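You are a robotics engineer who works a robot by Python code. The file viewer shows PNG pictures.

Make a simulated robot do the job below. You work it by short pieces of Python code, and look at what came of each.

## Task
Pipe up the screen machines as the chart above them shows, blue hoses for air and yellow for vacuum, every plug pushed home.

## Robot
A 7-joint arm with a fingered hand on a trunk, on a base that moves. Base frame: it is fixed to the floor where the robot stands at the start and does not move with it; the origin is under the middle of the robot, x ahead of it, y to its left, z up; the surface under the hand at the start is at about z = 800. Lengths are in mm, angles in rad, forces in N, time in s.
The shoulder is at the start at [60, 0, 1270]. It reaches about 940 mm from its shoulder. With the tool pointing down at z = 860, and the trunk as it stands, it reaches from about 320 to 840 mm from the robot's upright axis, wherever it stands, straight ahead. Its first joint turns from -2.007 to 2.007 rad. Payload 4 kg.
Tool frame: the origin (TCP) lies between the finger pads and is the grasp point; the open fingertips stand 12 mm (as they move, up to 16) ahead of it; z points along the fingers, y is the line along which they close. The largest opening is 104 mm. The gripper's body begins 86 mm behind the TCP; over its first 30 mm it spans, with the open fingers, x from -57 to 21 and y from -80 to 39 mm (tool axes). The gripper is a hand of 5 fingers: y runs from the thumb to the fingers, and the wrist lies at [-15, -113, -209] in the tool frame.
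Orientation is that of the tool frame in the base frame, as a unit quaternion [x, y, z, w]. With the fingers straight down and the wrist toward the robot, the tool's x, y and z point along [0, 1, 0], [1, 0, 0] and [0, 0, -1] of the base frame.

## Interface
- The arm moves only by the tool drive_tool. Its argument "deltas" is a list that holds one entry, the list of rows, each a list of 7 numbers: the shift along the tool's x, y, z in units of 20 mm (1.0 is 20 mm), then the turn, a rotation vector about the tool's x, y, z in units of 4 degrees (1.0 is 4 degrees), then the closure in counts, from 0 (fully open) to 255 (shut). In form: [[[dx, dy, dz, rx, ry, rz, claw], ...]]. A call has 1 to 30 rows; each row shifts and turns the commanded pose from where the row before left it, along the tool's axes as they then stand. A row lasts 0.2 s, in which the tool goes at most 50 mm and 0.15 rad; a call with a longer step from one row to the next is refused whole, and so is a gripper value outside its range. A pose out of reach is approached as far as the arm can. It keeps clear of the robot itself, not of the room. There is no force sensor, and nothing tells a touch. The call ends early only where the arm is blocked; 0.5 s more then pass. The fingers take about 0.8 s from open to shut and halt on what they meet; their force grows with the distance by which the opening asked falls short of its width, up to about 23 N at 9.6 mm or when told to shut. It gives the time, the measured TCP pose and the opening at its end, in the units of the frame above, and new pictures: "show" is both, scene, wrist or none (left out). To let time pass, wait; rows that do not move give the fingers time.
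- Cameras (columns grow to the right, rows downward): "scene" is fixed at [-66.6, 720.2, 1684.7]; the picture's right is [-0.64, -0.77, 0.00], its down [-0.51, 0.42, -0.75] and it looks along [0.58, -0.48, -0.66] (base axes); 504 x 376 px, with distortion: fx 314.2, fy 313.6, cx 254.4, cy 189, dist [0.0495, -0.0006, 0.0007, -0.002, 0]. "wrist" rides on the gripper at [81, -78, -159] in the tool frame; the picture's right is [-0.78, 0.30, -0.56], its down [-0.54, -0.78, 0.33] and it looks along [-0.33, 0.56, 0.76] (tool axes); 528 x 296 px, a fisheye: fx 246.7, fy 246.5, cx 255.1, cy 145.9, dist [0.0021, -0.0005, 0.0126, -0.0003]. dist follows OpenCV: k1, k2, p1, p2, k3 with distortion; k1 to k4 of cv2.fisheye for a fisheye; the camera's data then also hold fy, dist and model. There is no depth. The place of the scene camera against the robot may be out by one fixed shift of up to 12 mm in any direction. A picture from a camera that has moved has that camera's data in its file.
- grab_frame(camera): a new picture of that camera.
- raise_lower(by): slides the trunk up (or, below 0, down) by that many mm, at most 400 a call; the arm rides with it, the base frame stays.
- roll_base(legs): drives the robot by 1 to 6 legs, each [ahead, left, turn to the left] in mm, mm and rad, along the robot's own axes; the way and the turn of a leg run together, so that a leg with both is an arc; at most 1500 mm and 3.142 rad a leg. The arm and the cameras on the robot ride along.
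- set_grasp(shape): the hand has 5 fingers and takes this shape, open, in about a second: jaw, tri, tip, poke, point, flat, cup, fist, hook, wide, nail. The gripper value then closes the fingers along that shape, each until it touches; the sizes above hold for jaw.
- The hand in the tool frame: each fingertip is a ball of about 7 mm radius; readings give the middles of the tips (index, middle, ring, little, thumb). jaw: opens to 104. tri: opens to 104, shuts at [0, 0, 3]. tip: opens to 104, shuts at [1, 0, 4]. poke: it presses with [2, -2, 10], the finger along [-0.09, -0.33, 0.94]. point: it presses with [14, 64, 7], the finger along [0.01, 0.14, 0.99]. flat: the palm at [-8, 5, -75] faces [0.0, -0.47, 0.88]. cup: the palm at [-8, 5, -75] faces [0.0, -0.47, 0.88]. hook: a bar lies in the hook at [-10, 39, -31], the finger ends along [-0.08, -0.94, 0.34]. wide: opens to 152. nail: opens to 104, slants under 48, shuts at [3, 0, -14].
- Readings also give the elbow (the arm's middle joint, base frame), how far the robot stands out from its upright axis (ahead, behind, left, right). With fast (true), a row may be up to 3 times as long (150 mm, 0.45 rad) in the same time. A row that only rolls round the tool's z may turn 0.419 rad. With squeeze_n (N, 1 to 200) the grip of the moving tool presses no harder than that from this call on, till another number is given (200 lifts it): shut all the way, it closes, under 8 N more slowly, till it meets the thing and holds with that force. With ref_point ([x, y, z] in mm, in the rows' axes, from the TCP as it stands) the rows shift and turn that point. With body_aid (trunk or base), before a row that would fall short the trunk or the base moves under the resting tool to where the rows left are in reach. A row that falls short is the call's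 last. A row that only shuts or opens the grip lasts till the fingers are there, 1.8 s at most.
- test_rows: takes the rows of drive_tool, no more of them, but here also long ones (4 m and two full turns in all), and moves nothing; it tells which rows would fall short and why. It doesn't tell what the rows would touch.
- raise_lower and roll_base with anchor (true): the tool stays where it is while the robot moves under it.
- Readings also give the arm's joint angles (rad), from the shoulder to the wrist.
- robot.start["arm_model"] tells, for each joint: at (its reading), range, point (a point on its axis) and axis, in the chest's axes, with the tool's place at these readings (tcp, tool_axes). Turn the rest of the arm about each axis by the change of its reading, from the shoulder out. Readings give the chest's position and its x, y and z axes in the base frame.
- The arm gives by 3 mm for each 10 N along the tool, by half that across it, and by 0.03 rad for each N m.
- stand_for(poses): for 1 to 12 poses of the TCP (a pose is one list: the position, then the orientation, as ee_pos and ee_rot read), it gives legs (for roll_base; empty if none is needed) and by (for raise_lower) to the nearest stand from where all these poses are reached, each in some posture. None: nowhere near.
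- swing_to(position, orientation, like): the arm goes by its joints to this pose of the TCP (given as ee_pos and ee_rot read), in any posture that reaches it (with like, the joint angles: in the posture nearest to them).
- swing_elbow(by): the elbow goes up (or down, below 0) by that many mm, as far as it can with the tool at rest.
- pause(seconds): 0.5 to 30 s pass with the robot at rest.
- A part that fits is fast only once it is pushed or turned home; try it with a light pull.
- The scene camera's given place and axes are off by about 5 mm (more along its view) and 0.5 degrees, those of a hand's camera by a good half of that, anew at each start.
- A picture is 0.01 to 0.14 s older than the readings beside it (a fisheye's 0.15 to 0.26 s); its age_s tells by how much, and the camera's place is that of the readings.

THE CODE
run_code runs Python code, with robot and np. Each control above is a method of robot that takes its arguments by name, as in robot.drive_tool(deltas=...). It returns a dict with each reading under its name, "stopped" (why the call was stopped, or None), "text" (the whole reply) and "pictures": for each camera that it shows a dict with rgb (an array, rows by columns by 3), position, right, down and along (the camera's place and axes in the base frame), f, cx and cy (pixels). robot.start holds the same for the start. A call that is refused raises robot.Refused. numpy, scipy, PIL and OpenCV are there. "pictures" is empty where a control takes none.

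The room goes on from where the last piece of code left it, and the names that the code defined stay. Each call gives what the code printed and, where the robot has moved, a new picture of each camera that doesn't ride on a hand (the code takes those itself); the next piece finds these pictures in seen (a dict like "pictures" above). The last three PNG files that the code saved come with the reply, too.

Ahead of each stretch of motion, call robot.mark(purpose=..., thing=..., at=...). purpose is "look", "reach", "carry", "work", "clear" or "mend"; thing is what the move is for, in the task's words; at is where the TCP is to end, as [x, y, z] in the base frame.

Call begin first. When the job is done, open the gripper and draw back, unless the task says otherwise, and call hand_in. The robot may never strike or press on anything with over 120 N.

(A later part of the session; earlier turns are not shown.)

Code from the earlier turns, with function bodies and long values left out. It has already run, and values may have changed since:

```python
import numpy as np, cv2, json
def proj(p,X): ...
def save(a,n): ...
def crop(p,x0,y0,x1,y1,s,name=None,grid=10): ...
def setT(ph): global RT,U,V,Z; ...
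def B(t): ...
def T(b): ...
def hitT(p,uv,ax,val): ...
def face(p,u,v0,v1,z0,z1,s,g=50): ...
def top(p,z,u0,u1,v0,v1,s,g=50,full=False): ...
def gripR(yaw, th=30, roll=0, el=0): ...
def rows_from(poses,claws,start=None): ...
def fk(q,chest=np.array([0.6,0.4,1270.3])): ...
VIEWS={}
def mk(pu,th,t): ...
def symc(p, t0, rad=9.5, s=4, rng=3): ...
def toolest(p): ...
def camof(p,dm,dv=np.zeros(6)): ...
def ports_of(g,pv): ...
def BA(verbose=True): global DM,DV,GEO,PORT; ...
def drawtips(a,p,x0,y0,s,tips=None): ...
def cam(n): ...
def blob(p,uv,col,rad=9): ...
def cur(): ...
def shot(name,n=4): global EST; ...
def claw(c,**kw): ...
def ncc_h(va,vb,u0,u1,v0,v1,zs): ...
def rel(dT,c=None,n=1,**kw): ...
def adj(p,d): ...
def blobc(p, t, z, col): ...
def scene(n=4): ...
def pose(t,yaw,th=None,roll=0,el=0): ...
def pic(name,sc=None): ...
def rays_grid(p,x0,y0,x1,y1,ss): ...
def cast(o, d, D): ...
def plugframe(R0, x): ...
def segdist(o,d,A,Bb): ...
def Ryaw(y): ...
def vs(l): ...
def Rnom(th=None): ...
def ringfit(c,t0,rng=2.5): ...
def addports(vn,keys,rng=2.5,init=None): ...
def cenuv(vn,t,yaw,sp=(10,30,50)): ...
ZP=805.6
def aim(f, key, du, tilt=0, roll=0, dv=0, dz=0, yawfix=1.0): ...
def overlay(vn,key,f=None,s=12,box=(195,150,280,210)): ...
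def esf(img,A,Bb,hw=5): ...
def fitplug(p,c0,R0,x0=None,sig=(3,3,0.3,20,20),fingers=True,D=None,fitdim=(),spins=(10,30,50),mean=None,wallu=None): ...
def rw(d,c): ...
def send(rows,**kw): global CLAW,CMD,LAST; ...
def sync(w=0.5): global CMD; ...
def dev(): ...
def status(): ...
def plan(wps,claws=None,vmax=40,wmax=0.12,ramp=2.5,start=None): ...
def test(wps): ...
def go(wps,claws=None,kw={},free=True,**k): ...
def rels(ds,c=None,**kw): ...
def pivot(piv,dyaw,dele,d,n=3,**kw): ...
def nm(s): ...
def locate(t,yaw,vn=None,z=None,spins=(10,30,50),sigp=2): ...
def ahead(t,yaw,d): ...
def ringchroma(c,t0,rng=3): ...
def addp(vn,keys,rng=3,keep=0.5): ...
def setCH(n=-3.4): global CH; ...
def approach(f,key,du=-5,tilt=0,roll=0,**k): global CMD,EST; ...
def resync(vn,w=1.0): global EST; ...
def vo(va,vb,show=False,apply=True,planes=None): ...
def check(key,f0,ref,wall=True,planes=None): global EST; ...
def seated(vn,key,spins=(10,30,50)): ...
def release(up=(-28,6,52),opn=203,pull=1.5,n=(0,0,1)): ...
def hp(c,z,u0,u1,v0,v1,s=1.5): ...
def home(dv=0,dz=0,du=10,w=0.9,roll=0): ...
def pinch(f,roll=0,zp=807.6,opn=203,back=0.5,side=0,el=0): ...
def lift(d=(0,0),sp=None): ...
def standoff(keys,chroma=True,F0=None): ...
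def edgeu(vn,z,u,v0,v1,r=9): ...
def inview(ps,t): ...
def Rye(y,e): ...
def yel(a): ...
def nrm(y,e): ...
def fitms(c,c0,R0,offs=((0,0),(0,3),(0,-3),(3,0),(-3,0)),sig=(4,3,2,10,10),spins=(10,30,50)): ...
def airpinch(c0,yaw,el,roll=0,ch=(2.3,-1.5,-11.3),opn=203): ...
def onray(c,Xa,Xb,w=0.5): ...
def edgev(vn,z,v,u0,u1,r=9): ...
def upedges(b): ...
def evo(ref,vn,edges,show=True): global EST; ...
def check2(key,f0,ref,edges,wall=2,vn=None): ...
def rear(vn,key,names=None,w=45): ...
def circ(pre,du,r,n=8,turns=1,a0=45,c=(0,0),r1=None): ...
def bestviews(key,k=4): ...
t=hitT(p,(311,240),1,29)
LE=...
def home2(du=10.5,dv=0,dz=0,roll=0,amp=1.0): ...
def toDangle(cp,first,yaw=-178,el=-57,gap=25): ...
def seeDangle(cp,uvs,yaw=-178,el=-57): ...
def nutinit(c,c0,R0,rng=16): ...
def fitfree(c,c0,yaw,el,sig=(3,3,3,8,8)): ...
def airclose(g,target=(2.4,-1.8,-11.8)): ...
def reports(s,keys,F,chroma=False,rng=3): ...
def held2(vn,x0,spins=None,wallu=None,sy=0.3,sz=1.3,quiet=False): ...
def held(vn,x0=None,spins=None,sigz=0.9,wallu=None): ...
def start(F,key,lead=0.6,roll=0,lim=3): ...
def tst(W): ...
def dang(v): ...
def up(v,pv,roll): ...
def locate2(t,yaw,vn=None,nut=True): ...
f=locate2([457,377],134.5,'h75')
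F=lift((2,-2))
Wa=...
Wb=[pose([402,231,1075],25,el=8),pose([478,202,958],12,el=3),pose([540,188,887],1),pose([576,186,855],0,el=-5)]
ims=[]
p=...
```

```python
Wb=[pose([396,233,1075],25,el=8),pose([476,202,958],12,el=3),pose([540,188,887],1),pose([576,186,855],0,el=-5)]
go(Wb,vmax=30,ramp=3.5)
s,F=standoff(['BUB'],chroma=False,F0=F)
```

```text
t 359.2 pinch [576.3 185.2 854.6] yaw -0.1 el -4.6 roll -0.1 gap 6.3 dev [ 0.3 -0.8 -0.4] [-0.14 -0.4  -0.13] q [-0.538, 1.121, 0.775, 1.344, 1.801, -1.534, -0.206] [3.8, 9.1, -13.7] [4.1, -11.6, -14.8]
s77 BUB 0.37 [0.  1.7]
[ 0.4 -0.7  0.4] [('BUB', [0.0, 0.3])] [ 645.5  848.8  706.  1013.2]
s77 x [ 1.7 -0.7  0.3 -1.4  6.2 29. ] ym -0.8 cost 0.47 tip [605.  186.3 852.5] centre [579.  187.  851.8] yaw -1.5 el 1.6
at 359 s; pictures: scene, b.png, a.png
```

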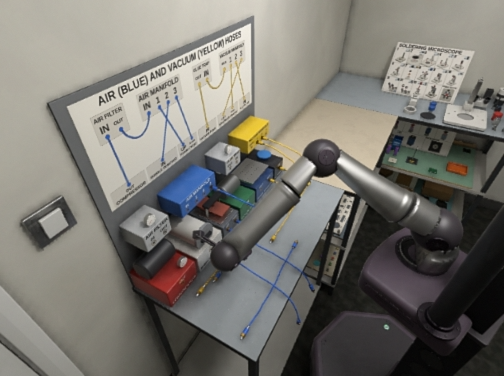

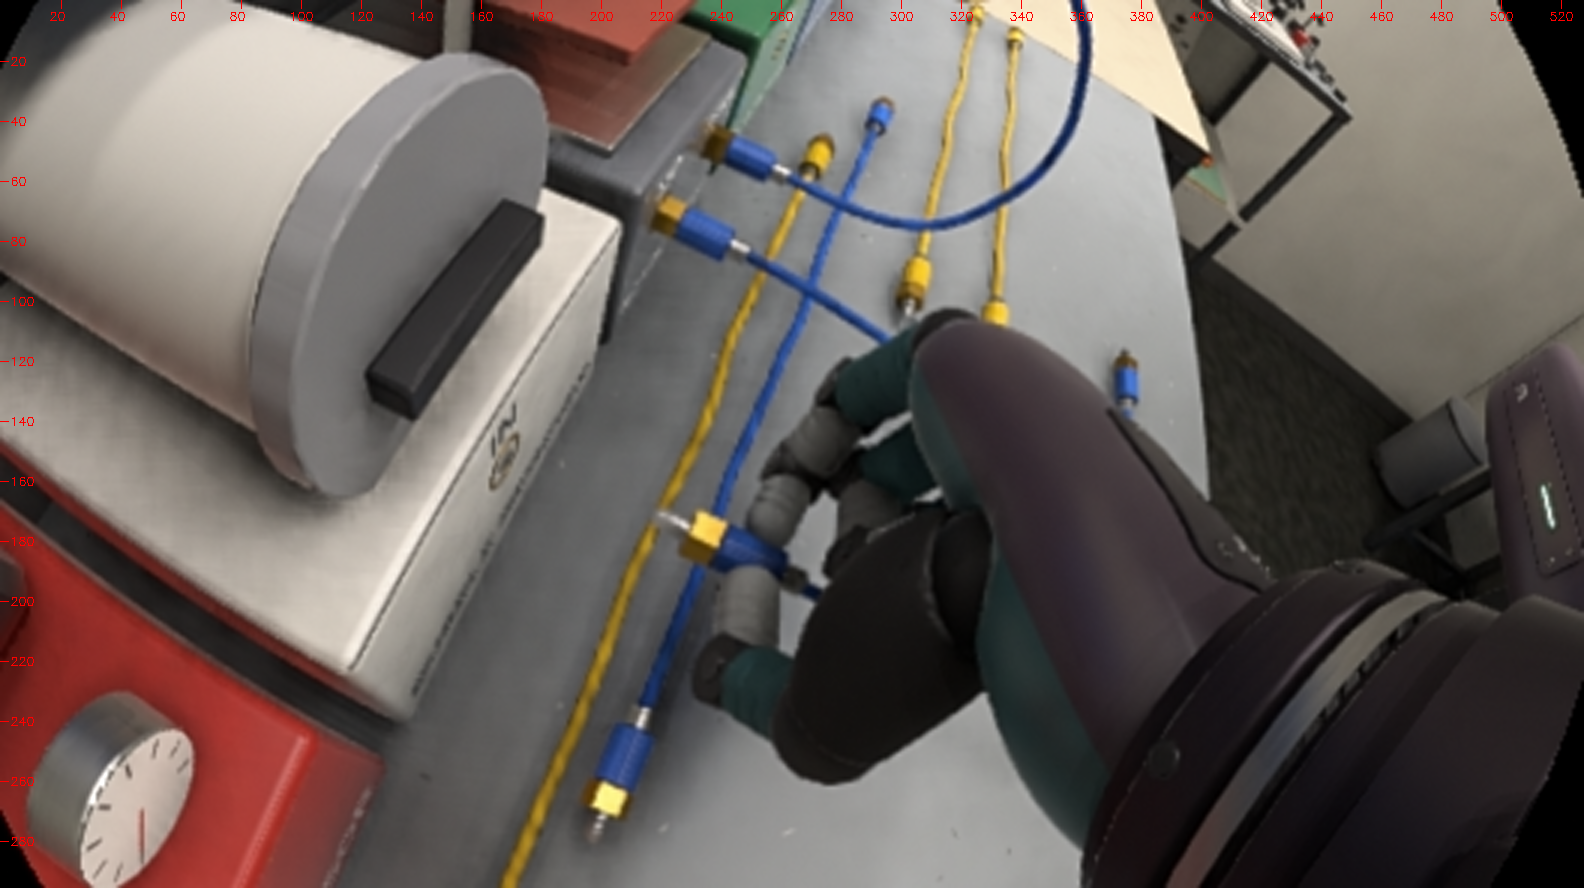

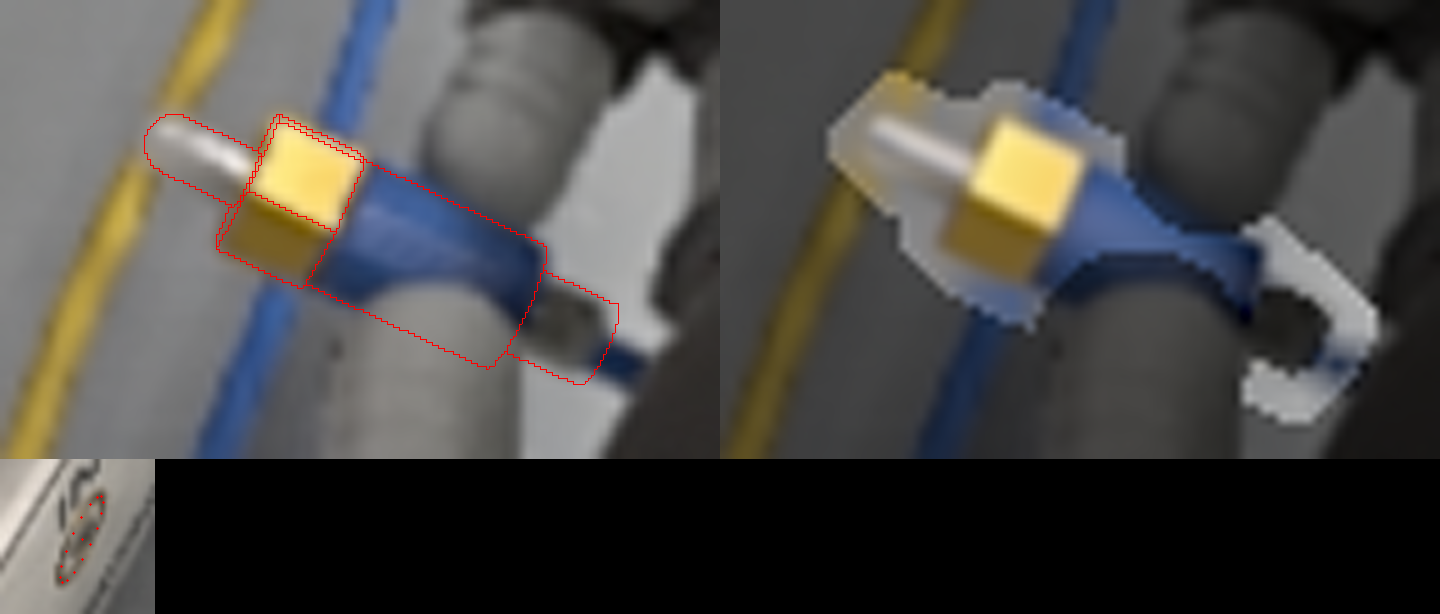

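```python
mk('work','push the blue plug into the bubble remover',[627,186,852])
approach(F,'BUB',du=-5.5,tilt=0.5)
LE['BUB']=[('u',878,646,225,250),('v',878,120,648,658),('v',878,257,650,690),('v',878,12.5,648,656),('u',878,646,122,140)]
F=check2('BUB',F,s,LE['BUB']);k0=F['vn'];seated(s,'UP');seated(k0,'UP');seated(s,'DOWN');seated(k0,'DOWN')
save(vs([top(cam(n_),878,600,720,0,300,2.5,g=20) for n_ in (s,k0)]),'b.png')
```

```text
t 360.5 pinch [611.7 186.7 850. ] yaw 1.5 el -5.9 roll 0.3 gap 6.3 dev [ 0.   0.6 -1.9] [0.19 0.18 0.02] q [-0.545, 1.171, 0.764, 1.21, 1.784, -1.524, -0.33] [3.8, 9.1, -13.7] [4.1, -11.6, -14.8]
evo [-1.4  0.4  0.9] res [-0.4  0.   0.2 -0.3  0.3]
k78 x [ 1.8 -0.6  0.3 -1.2  7.5 29.2] ym -0.8 cost 0.42 tip [639.1 189.  849.9] centre [613.2 188.9 849.1] yaw 0.2 el 1.7
   tip-port [-6.4  0.5  1.1] centre-port [-32.3   0.4   0.3] dev [-1.   0.1  1.1]
s77 UP centre-port [-17.2   0.3   0. ] [-0.2  0.3  0.  -2.2 -0.  18.1] cost 0.23
k78 UP centre-port [-17.8   0.4   0.2] [-0.8  0.4  0.2 -1.5  0.5 17.9] cost 0.43
s77 DOWN centre-port [-17.3   0.1  -0.1] [-0.3  0.1 -0.1 -2.1 -0.2 35.2] cost 0.42
k78 DOWN centre-port [-18.    0.4   0. ] [-1.   0.4  0.  -2.2  0.7 32. ] cost 0.55
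at 361 s; pictures: scene, a.png, b.png
```

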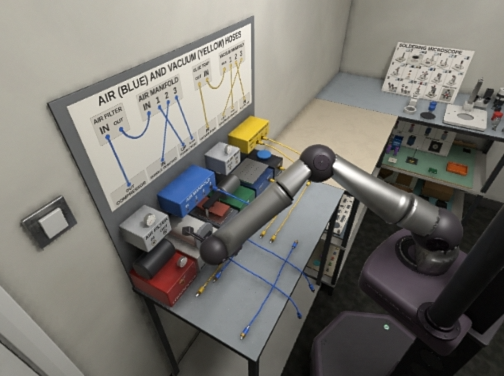

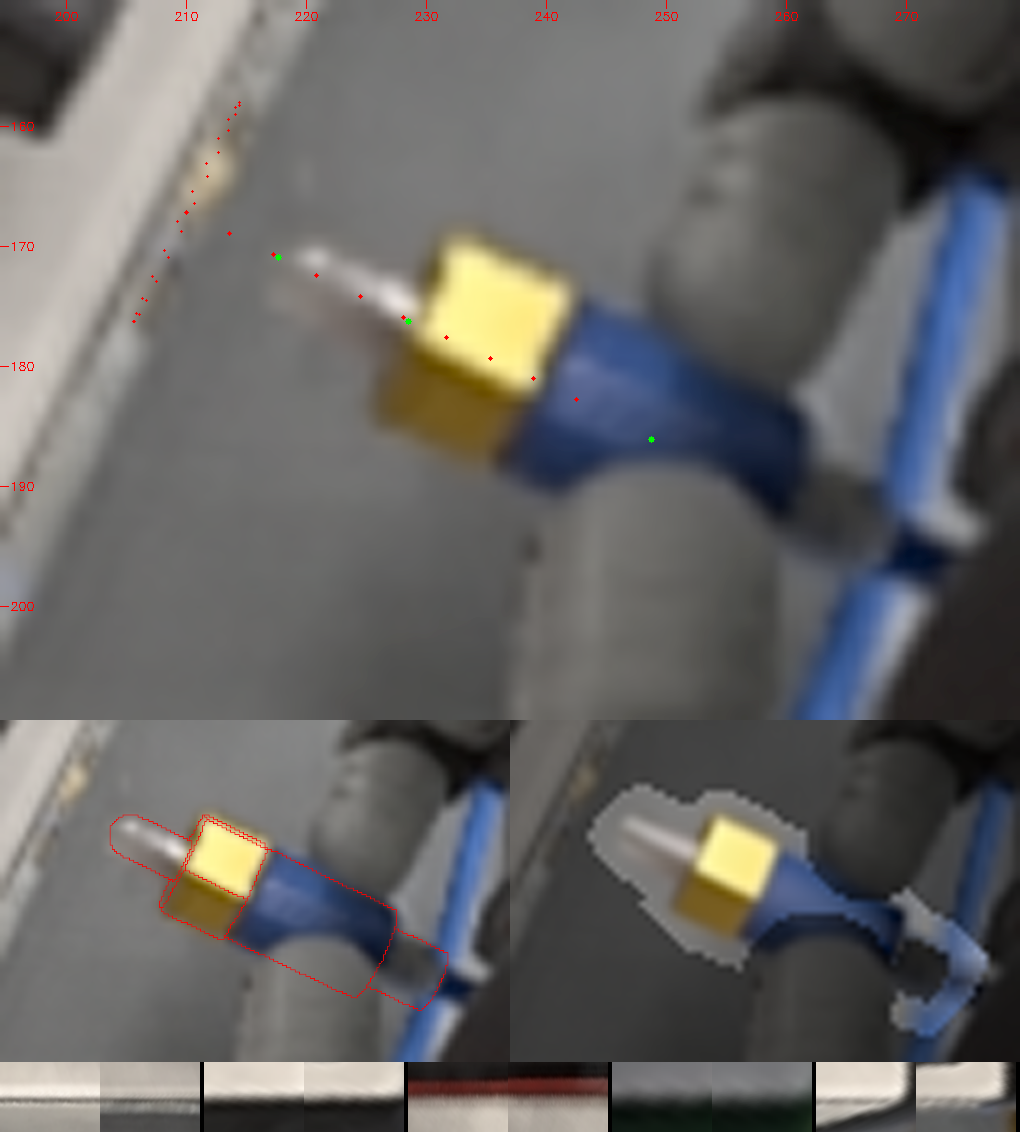

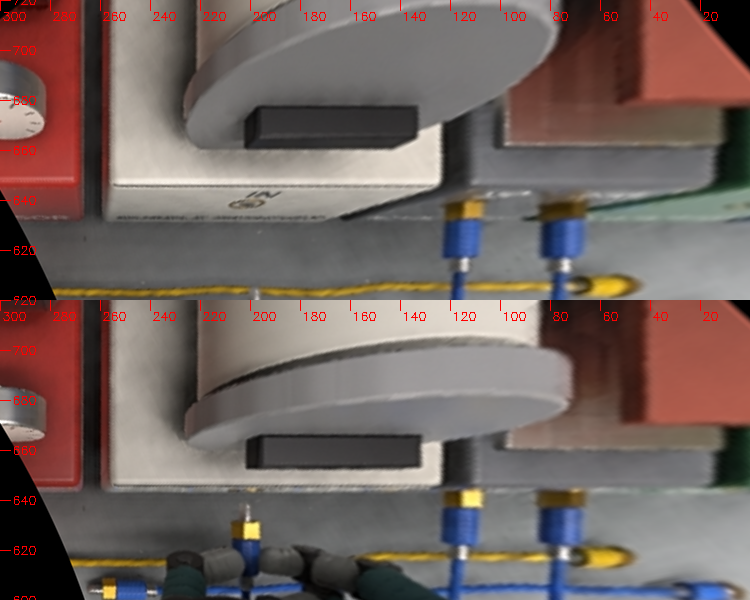

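```python
def perp(F,key):
    d=T(cam(F['vn'])['position']-PORT[key])[1:];d/=np.linalg.norm(d);n=np.array([d[1],-d[0]])
    return float(T(F['c']-PORT[key])[1:]@n),float(F['e'][1:]@n),n
def insert(F,key,E,roll=0,du=10.3):
    k0=F['vn'];start(F,key,roll=roll);G=check2(key,F,k0,E);pc,pt,n=perp(G,key);print('in-picture offset: centre %.1f tip %.1f'%(pc,pt))
    if not(1.0<G['e'][0]<7 and abs(pc)<2.2): rear(G['vn'],key,[k0,G['vn']]);print('STOP');return G
    c=-0.6*(pc-0.5*pt)*n;home2(du,c[0],c[1]-0.2,roll=roll);H=check2(key,G,k0,E);rear(H['vn'],key,[G['vn'],H['vn']]);return H
F=insert(F,'BUB',LE['BUB'])
```

```text
corr -0.5 -0.8
t 362.3 pinch [622.  186.8 850.7] yaw 1.4 el -5.8 roll 0.2 gap 6.5 dev [-1.6  0.4  0.2] [ 0.01  0.05 -0.03] q [-0.553, 1.19, 0.759, 1.161, 1.778, -1.527, -0.36] [3.8, 9.1, -13.7] [3.1, -11.3, -15.7]
evo [-0.7  0.8 -0.6] res [ 2.7 -0.3  0.1  0.5 -4.4]
k79 x [ 0.2 -1.2  1.1 -2.1  7.8 29.5] ym -0.9 cost 0.39 tip [646.9 188.6 849.6] centre [620.9 188.9 848.7] yaw -0.8 el 2.0
   tip-port [1.4 0.1 0.8] centre-port [-24.6   0.5  -0.1] dev [-3.6  0.7  0.6]
in-picture offset: centre 0.5 tip -0.2
t 364.6 pinch [628.7 187.7 850.8] yaw 1.4 el -5.9 roll 0.2 gap 6.0 dev [-5.1  0.4  0.4] [ 0.03  0.16 -0.02] q [-0.559, 1.204, 0.756, 1.122, 1.777, -1.531, -0.386] [3.8, 9.1, -13.7] [1.4, -11.3, -16.3]
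evo [ 0.4  0.9 -0.9] res [-0.6 -0.2  0.   0.5  0.6]
k80 x [-1.  -1.3  1.7 -1.7  6.3 30.2] ym -0.9 cost 0.54 tip [654.2 188.7 850.4] centre [628.2 188.9 850.2] yaw -0.4 el 0.4
   tip-port [8.7 0.3 1.6] centre-port [-17.3   0.5   1.4] dev [-5.5 -0.1  1.4]
at 365 s; pictures: scene, a.png, b.png
```

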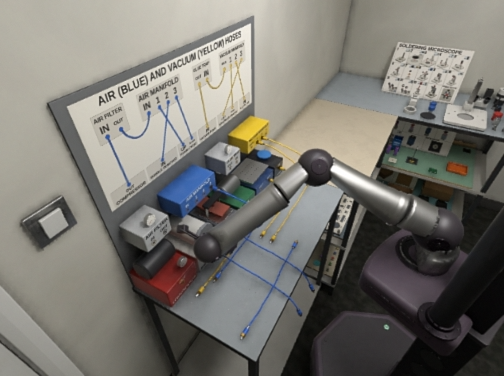

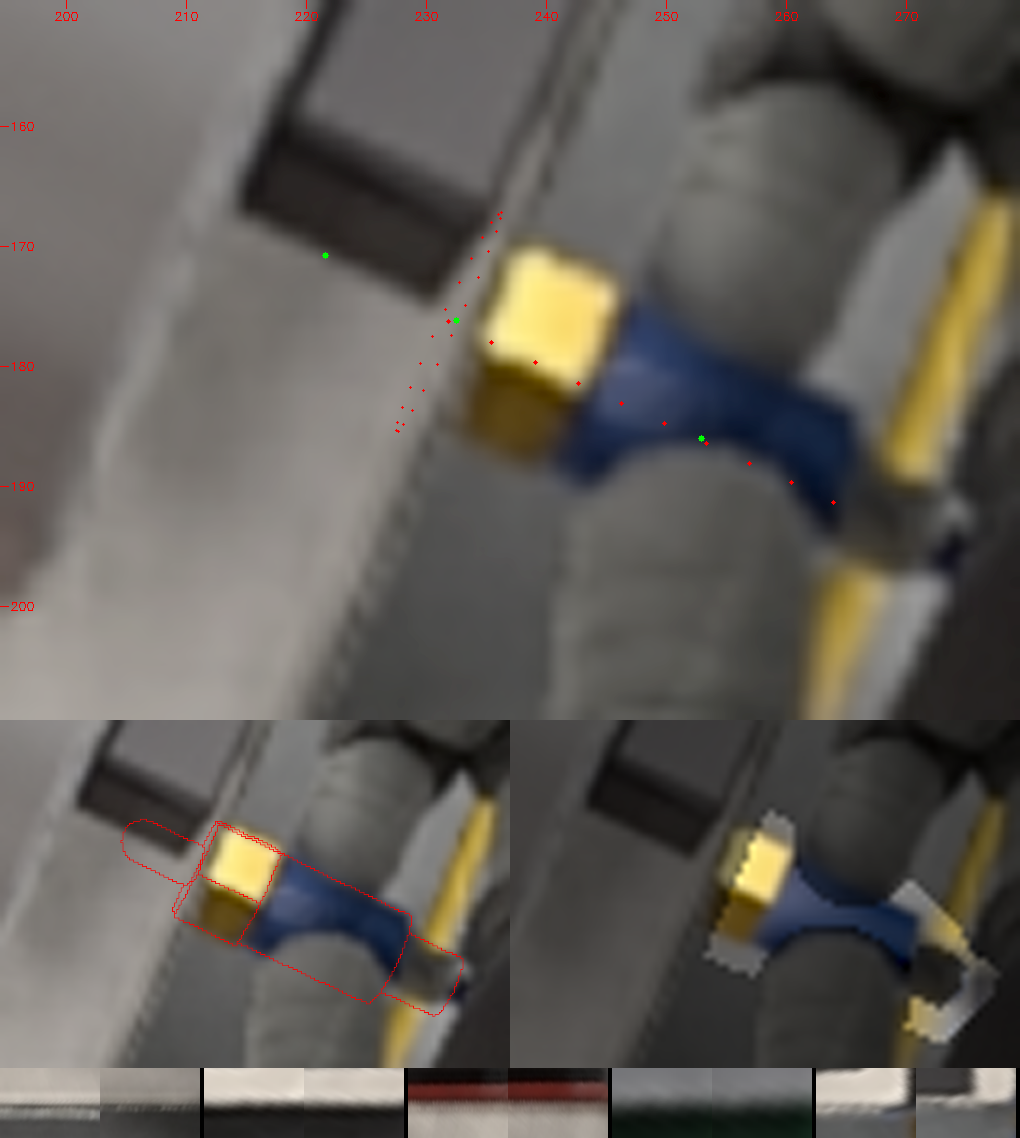

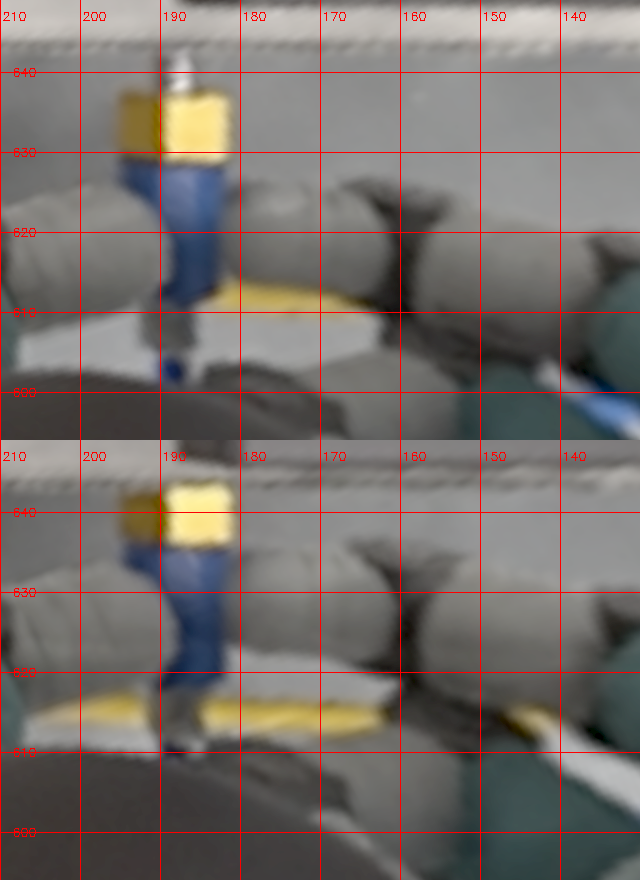

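```python
mk('clear','blue plug in the bubble remover',[602,196,898])
release(up=(-25,10,46))
vn=nm('r');shot(vn);evo(k0,vn,LE['BUB']);g=seated(vn,'BUB');g2=seated(vn,'UP');save(vs([g['img'],g2['img']]),'a.png');crop(cam(vn),0,0,528,296,2,'b.png',grid=20)
fy=locate([602.5,303],90,'s77') if False else None
Wn=[pose([612,270,875],0),pose([623,304,835],0),pose([623,305,809.7],0)];Wp=[pose([580,303,809.7],8),pose([535,296,809.7],17),pose([494,286,809.7],25)]
Wy=[pose([497,287,830],28),pose([490,283,860],70),pose([480,281,829],117),pose([480,281,807],117),pose([455,400,850],105),pose([440,540,900],100),pose([440,540,1050],95,el=10),pose([440,470,1180],90,el=22)]
print(tst(Wn+Wp),tst(Wn+Wp+Wy))
```

```text
t 365.9 pinch [626.2 187.2 851.2] yaw 1.5 el -5.8 roll 0.5 gap 5.9 dev [-0.6 -0.1  0.3] [0.25 0.1  0.03] q [-0.555, 1.194, 0.759, 1.145, 1.777, -1.529, -0.372] [3.8, 9.1, -13.7] [3.8, -11.9, -14.9]
t 367.7 pinch [601.7 197.1 896.2] yaw 1.6 el -5.7 roll 0.4 gap 20.9 dev [-0.6 -0.1 -0.7] [ 0.21 -0.01  0.14] q [-0.55, 1.091, 0.801, 1.225, 1.824, -1.587, -0.353] [3.0, 17.6, -13.1] [2.2, -17.9, -14.4]
evo [ 1.   0.1 -1.3] res [-0.1  0.1 -0.2  0.3  0.1]
r81 BUB centre-port [-17.7   1.2   0. ] [-0.7  1.2  0.  -1.8  0.5 32.9] cost 0.28
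r81 UP centre-port [-17.8   0.6   0. ] [-0.8  0.6  0.  -2.8  0.3 15.4] cost 0.42
ok ok
at 368 s; pictures: scene, a.png, b.png
```

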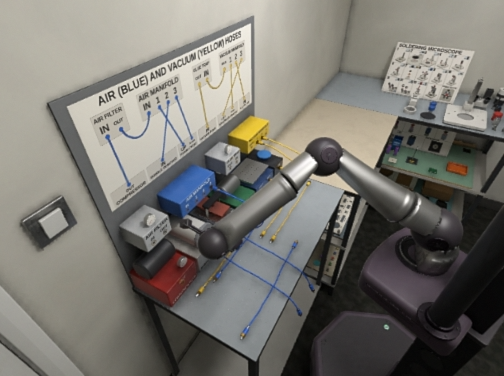

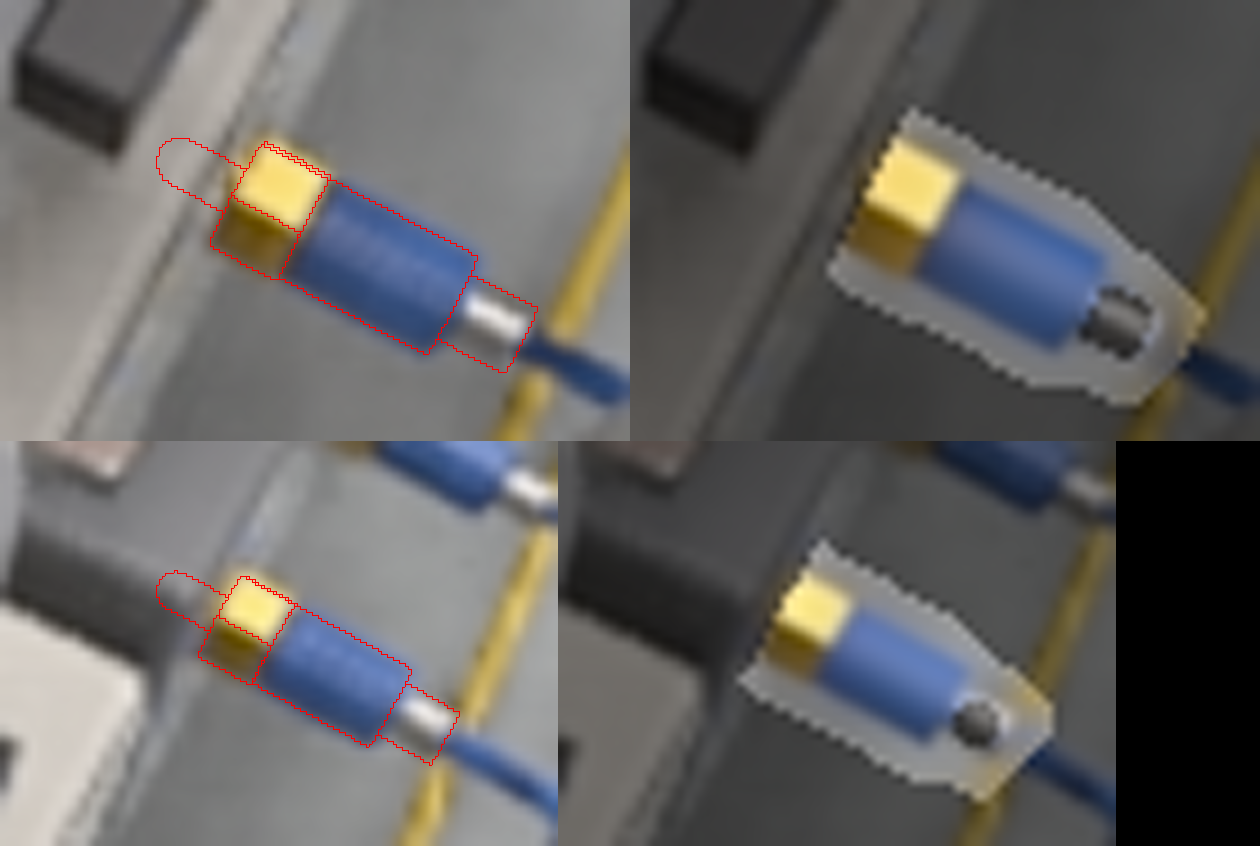

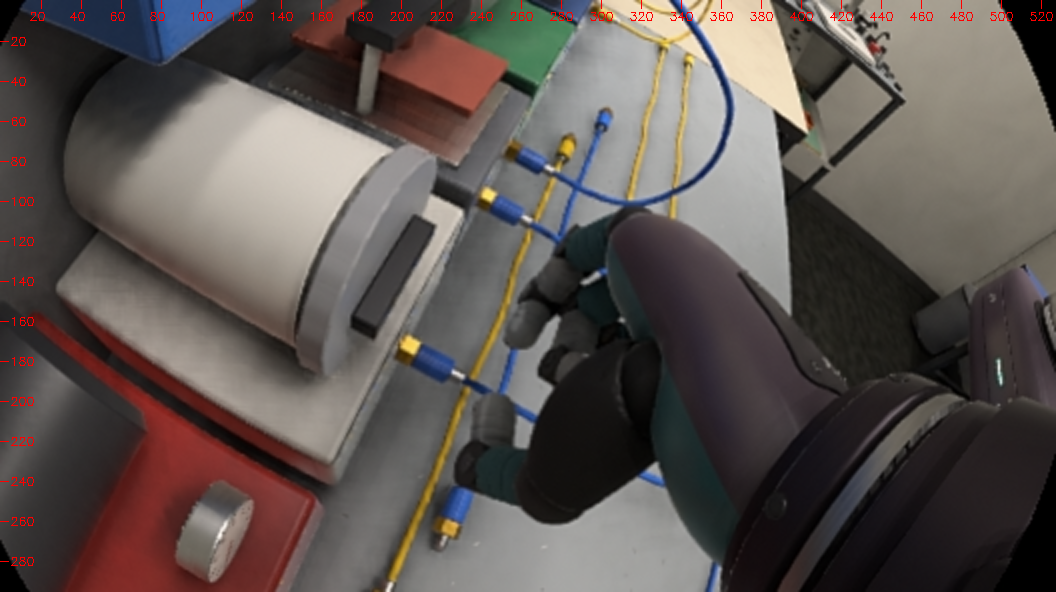

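```python
mk('reach','yellow hose lying against the machines',[623,305,810])
go([pose([610,265,882],0,el=-2),pose([623,303,838],0),pose([623,304,810.2],0)],[225,238,238],vmax=24,ramp=2.5,kw=dict(squeeze_n=5))
vn=nm('n');c=shot(vn);crop(c,130,90,380,290,4,'b.png',grid=20)
mk('work','roll the yellow hose end away from the machines',[494,286,810])
go([pose([580,302,810.2],8),pose([535,295,810.2],17),pose([496,286,810.2],25)],vmax=13,ramp=3)
vn=nm('n');c=shot(vn);crop(c,0,0,528,296,3,'a.png',grid=20)
```

```text
t 370.4 pinch [623.  305.1 811. ] yaw -0.1 el -0.1 roll -0.1 gap 8.4 dev [0.  1.1 0.8] [-0.14  0.11 -0.13] q [-0.866, 1.422, 0.728, 0.735, 1.735, -1.609, -0.319] [3.1, 11.6, -13.5] [2.5, -11.9, -14.8]
t 373.3 pinch [495.9 287.5 810.5] yaw 24.9 el 0.0 roll -0.3 gap 8.4 dev [-0.1  1.5  0.3] [-0.25 -0.15 -0.11] q [-0.723, 1.131, 0.757, 1.585, 1.569, -1.379, -0.073] [3.1, 11.6, -13.5] [2.5, -11.9, -14.8]
at 374 s; pictures: scene, b.png, a.png
```

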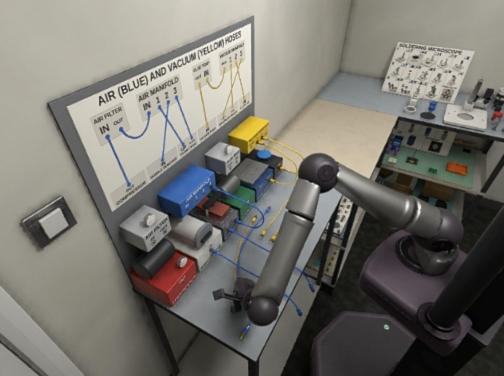

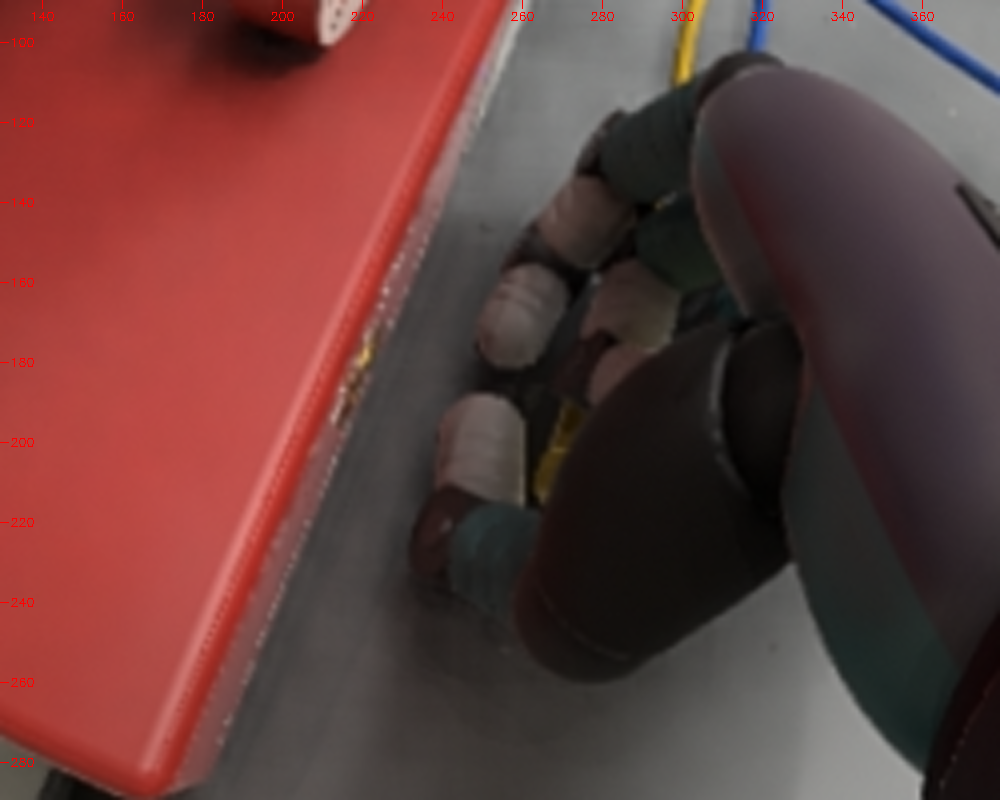

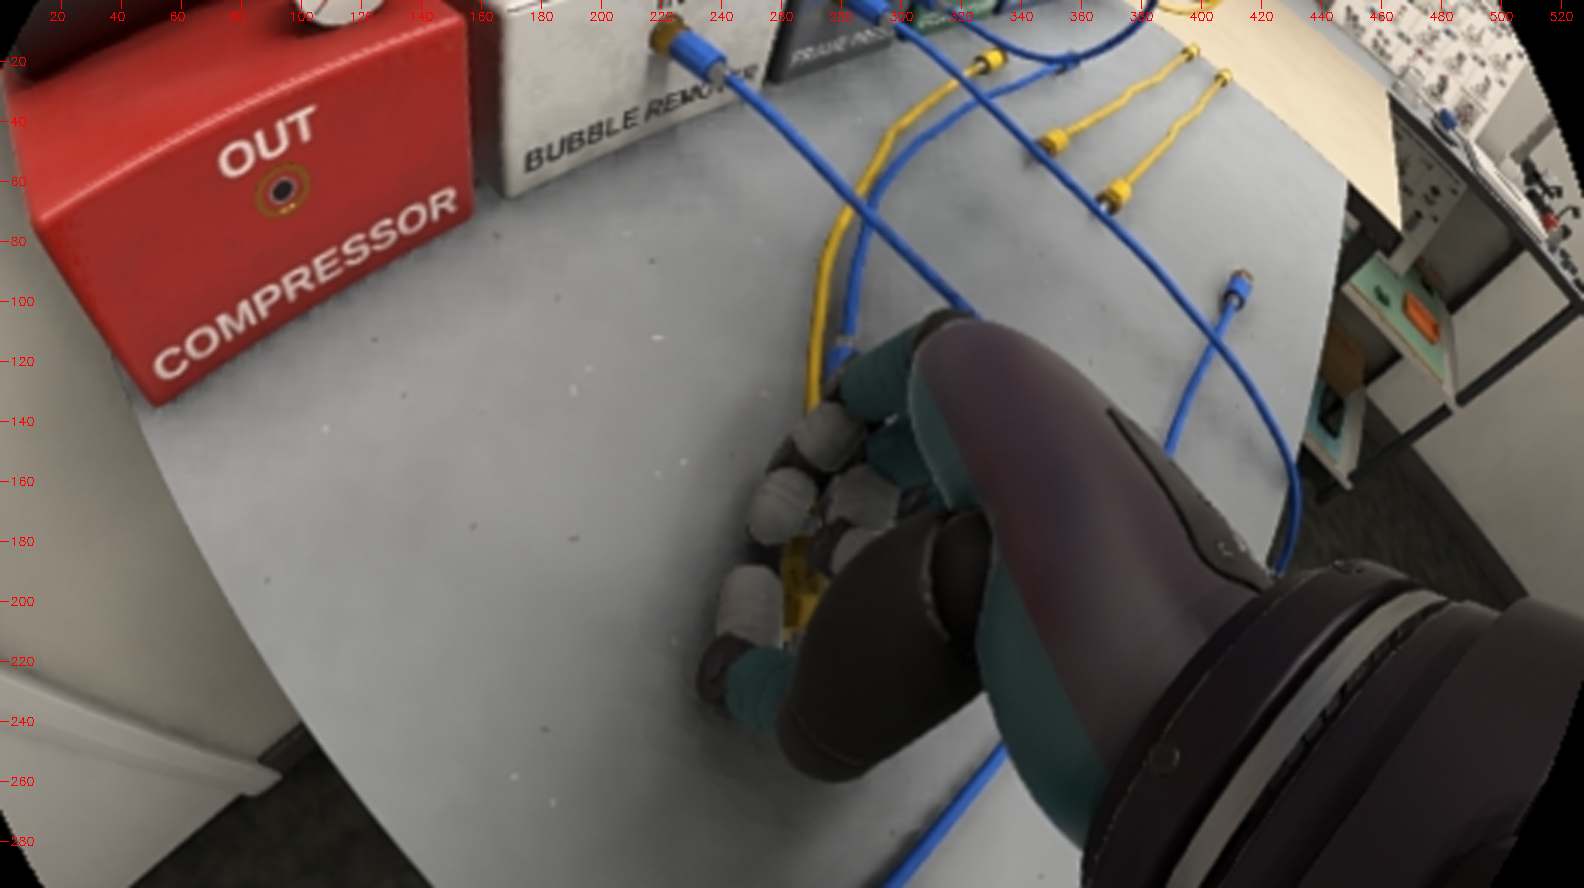

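```python
nv=vn
mk('reach','yellow hose for LEFT',[483,281,808])
go([pose([499,287,826],28),pose([492,283,842],70),pose([484,281,831],120)],[230,210,205],vmax=20,wmax=0.145,ramp=2)
vn=nm('h');c=shot(vn);crop(c,0,0,528,296,3,'b.png',grid=20);save(top(c,805.6,420,600,180,360,4,g=20,full=True),'c.png')
```

```text
t 377.0 pinch [484.  280.2 831.5] yaw 119.8 el -0.1 roll 0.4 gap 19.8 dev [-0.  -0.8  0.5] [-0.26  0.28 -0.22] q [-0.206, 0.956, 0.738, 1.881, 0.56, -0.129, -0.813] [2.9, 17.1, -13.7] [3.2, -18.1, -15.4]
at 377 s; pictures: scene, b.png, c.png
```

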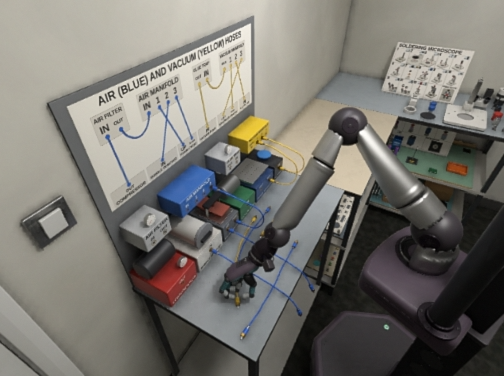

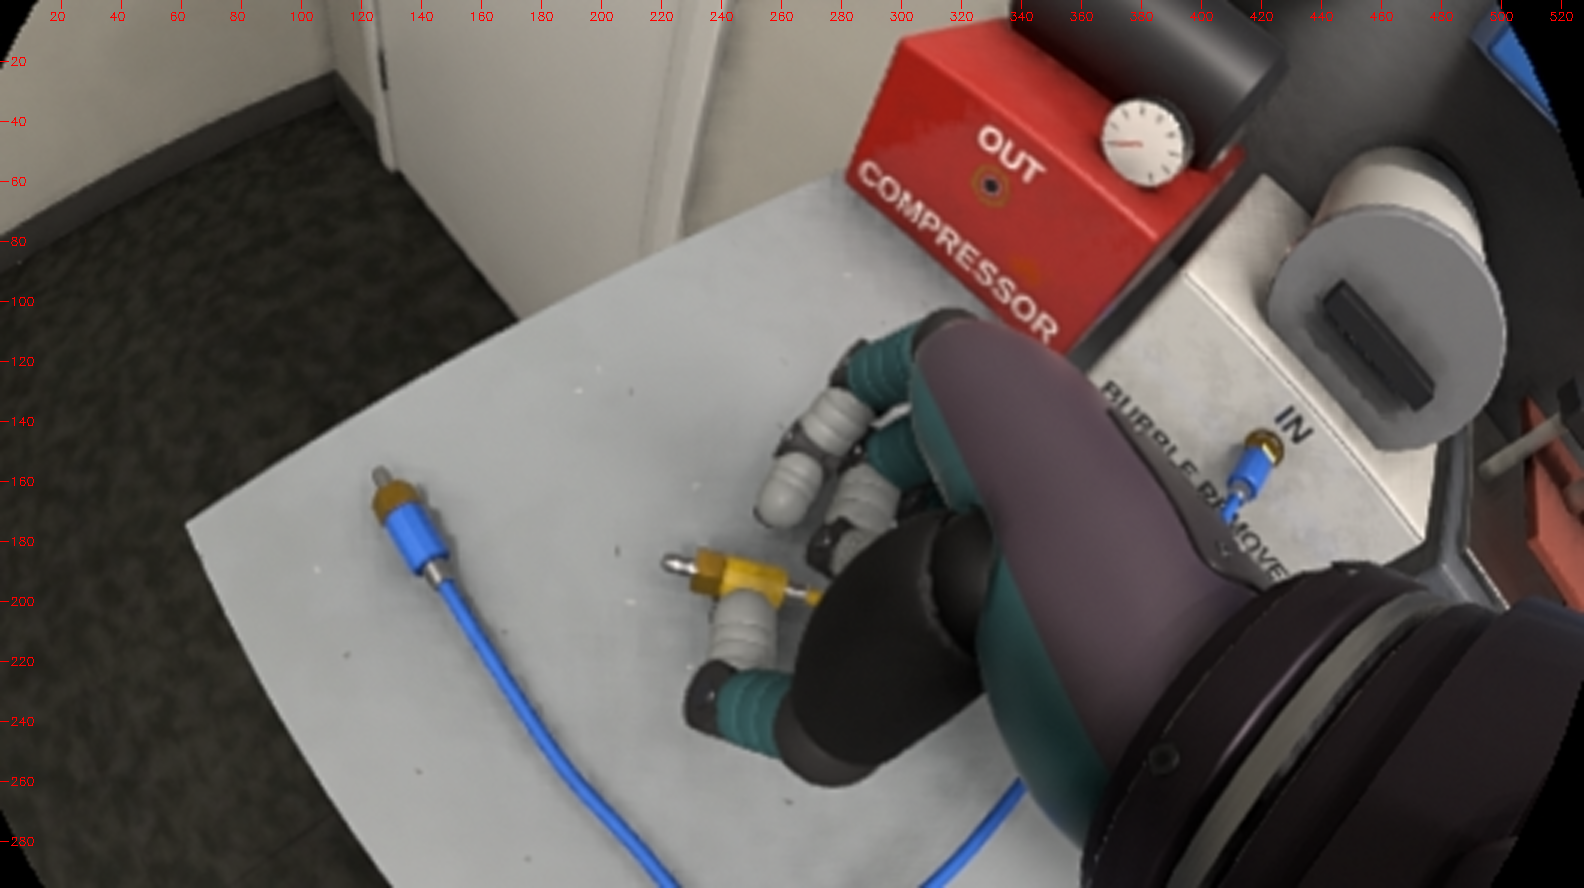

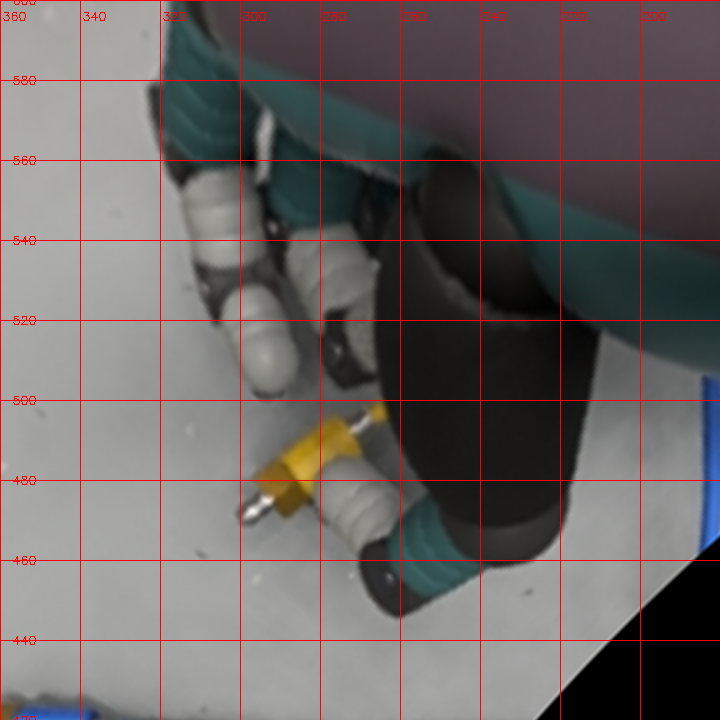

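```python
f=locate2([486,279],127,vn,nut=False);save(f['img'],'b.png')
print(addp(nv,['COMP']).shape,addp(vn,['COMP']).shape)
assert f['cost']<0.4
pinch(f,opn=205,back=1.0)
F=lift((-1,1))
```

```text
h84 plug [487.3 277.2 805.6] yaw 126.8 [ 0.8  0.   0.  -0.2 -0.2 30.3] cost 0.56
h84 plug [485.9 279.3 805.6] yaw 127.5 [ 0.3 -0.1  0.   0.5  0.8 28.1] cost 0.25
h84 plug [486.  279.5 805.6] yaw 128.5 [-2.6 -0.3  0.   1.5  1.3 27.8] cost 0.24
n83 COMP 0.85 [-1.2  1. ]
h84 COMP 0.89 [-2.4 -0.2]
(248, 248, 3) (248, 248, 3)
t 378.2 pinch [487.  278.7 808.5] yaw 128.4 el -0.1 roll 0.0 gap 19.8 dev [ 0.3 -0.   0.9] [-0.12 -0.06 -0.02] q [-0.178, 1.052, 0.735, 1.803, 0.45, -0.01, -0.901] [2.9, 17.1, -13.7] [3.2, -18.1, -15.4]
t 379.7 pinch [487.  278.7 808.4] yaw 128.4 el -0.1 roll 0.0 gap 6.7 dev [ 0.3 -0.   0.8] [-0.12 -0.06 -0.02] q [-0.178, 1.052, 0.737, 1.803, 0.45, -0.012, -0.902] [3.2, 8.2, -12.9] [3.1, -13.3, -14.6]
t 380.8 pinch [485.8 278.4 829.2] yaw 128.4 el -0.1 roll 0.0 gap 6.2 dev [ 0.2 -1.3 -0.4] [-0.12 -0.06 -0.02] q [-0.188, 0.983, 0.728, 1.817, 0.471, 0.023, -0.871] [3.6, 9.5, -13.5] [3.1, -13.3, -14.6]
c85 x [ 0.4  0.3  0.8  2.3  3.1 31. ] ym -0.1 cost 0.32 tip [465.2 297.8 828.5] centre [482.1 278.1 827.2] yaw 130.7 el 2.9
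at 381 s; pictures: scene, b.png, a.png
```

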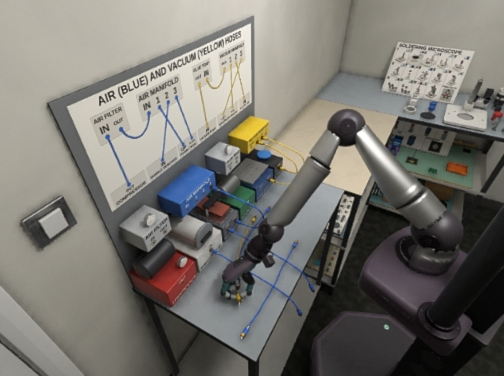

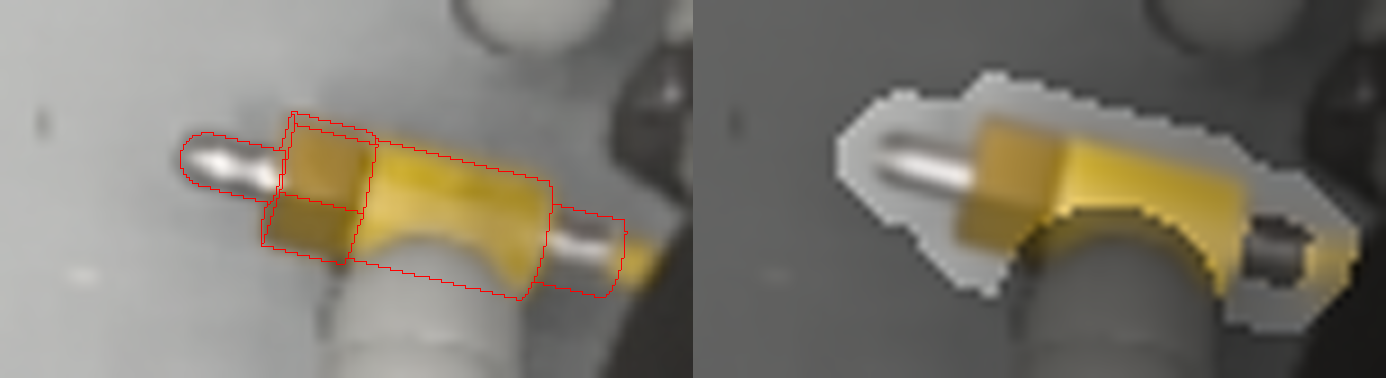

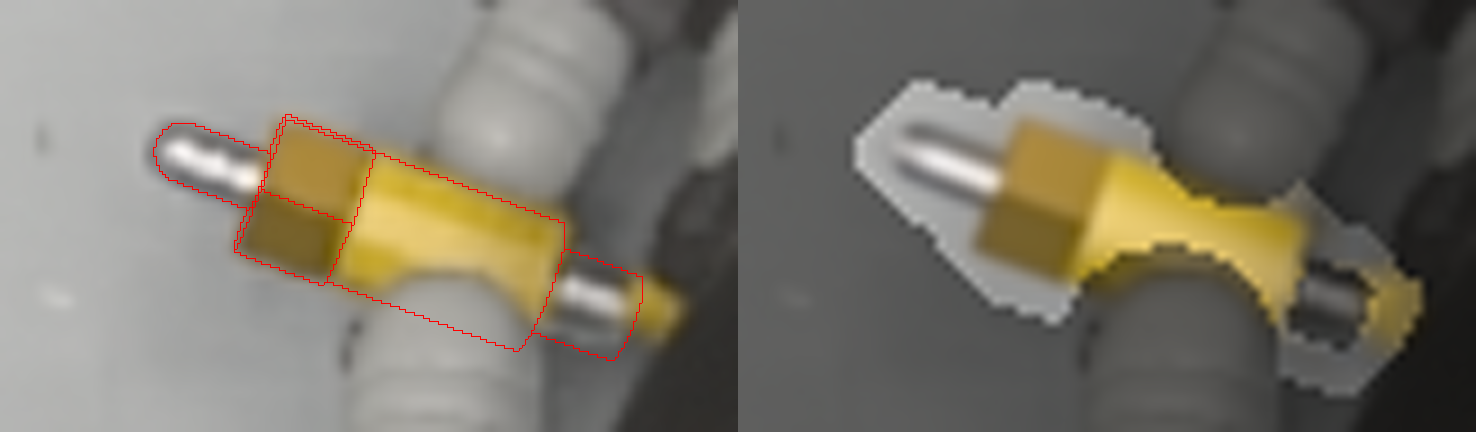

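```python
sync(1.0)
mk('carry','yellow hose plug to the LEFT port',[576,-168,855])
Wa=[pose([512,335,840],110),pose([548,425,900],98),pose([553,460,990],95,el=5),pose([540,440,1090],92,el=14),pose([515,385,1188],85,el=22),pose([450,240,1200],55,el=22),pose([405,20,1200],22,el=24),pose([394,-168,1178],2,el=25)]
Wb=[pose([398,-168,1075],0,el=20),pose([478,-167,958],0,el=8),pose([540,-167,887],0),pose([576,-168,855],0,el=-5)]
print(tst(Wa+Wb+[pose([632,-168,852],0,el=-11)]))
go(Wa[:5],kw=dict(squeeze_n=20),vmax=26,wmax=0.11,ramp=4)
p=scene(2);save(crop(p,160,150,400,376,4,grid=20),'c.png')
```

```text
ok
t 386.4 pinch [ 514.7  383.2 1190.3] yaw 85.3 el 22.2 roll -0.1 gap 3.9 dev [-0.3 -1.8  2.3] [ 0.17 -0.14  0.22] q [-1.73, 0.342, -0.876, 1.593, 0.71, 0.414, 0.487] [3.6, 8.4, -13.2] [3.1, -11.8, -14.9]
at 387 s; pictures: scene, c.png
```

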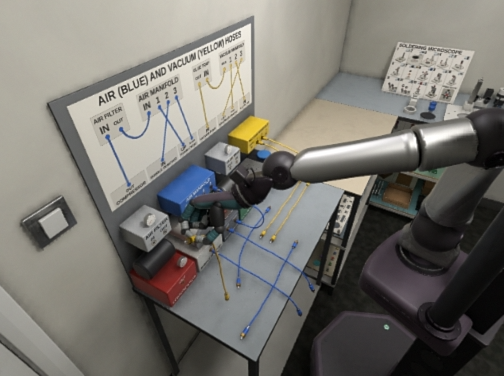

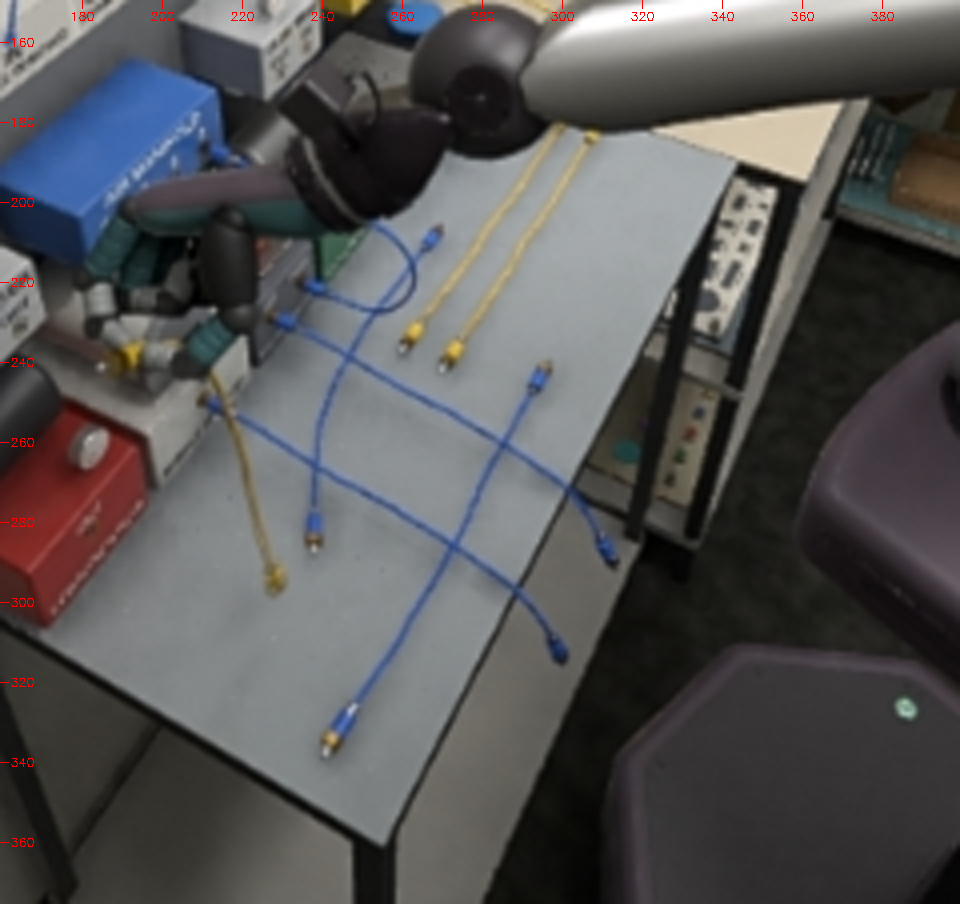

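```python
t=tst(Wa[5:]+Wb+[pose([632,-168,852],0,el=-11)]+dang(-162));print(t);assert t=='ok'
go(Wa[5:],vmax=34,wmax=0.11,ramp=5.5)
go(Wb,vmax=30,ramp=3.5)
s,F=standoff(['LEFT'],F0=F)
```

```text
would fall short: row 2, 3, 4, 5 (row 2: joint 2 at its end (1 is at the shoulder); short by 119.0 mm and 0.297 rad; another posture of the arm reache
Traceback (most recent call last):
  File "code171", line 1, in <module>
    t=tst(Wa[5:]+Wb+[pose([632,-168,852],0,el=-11)]+dang(-162));print(t);assert t=='ok'
                                                                                ^^^^^^^
AssertionError
at 389 s; pictures: scene
```

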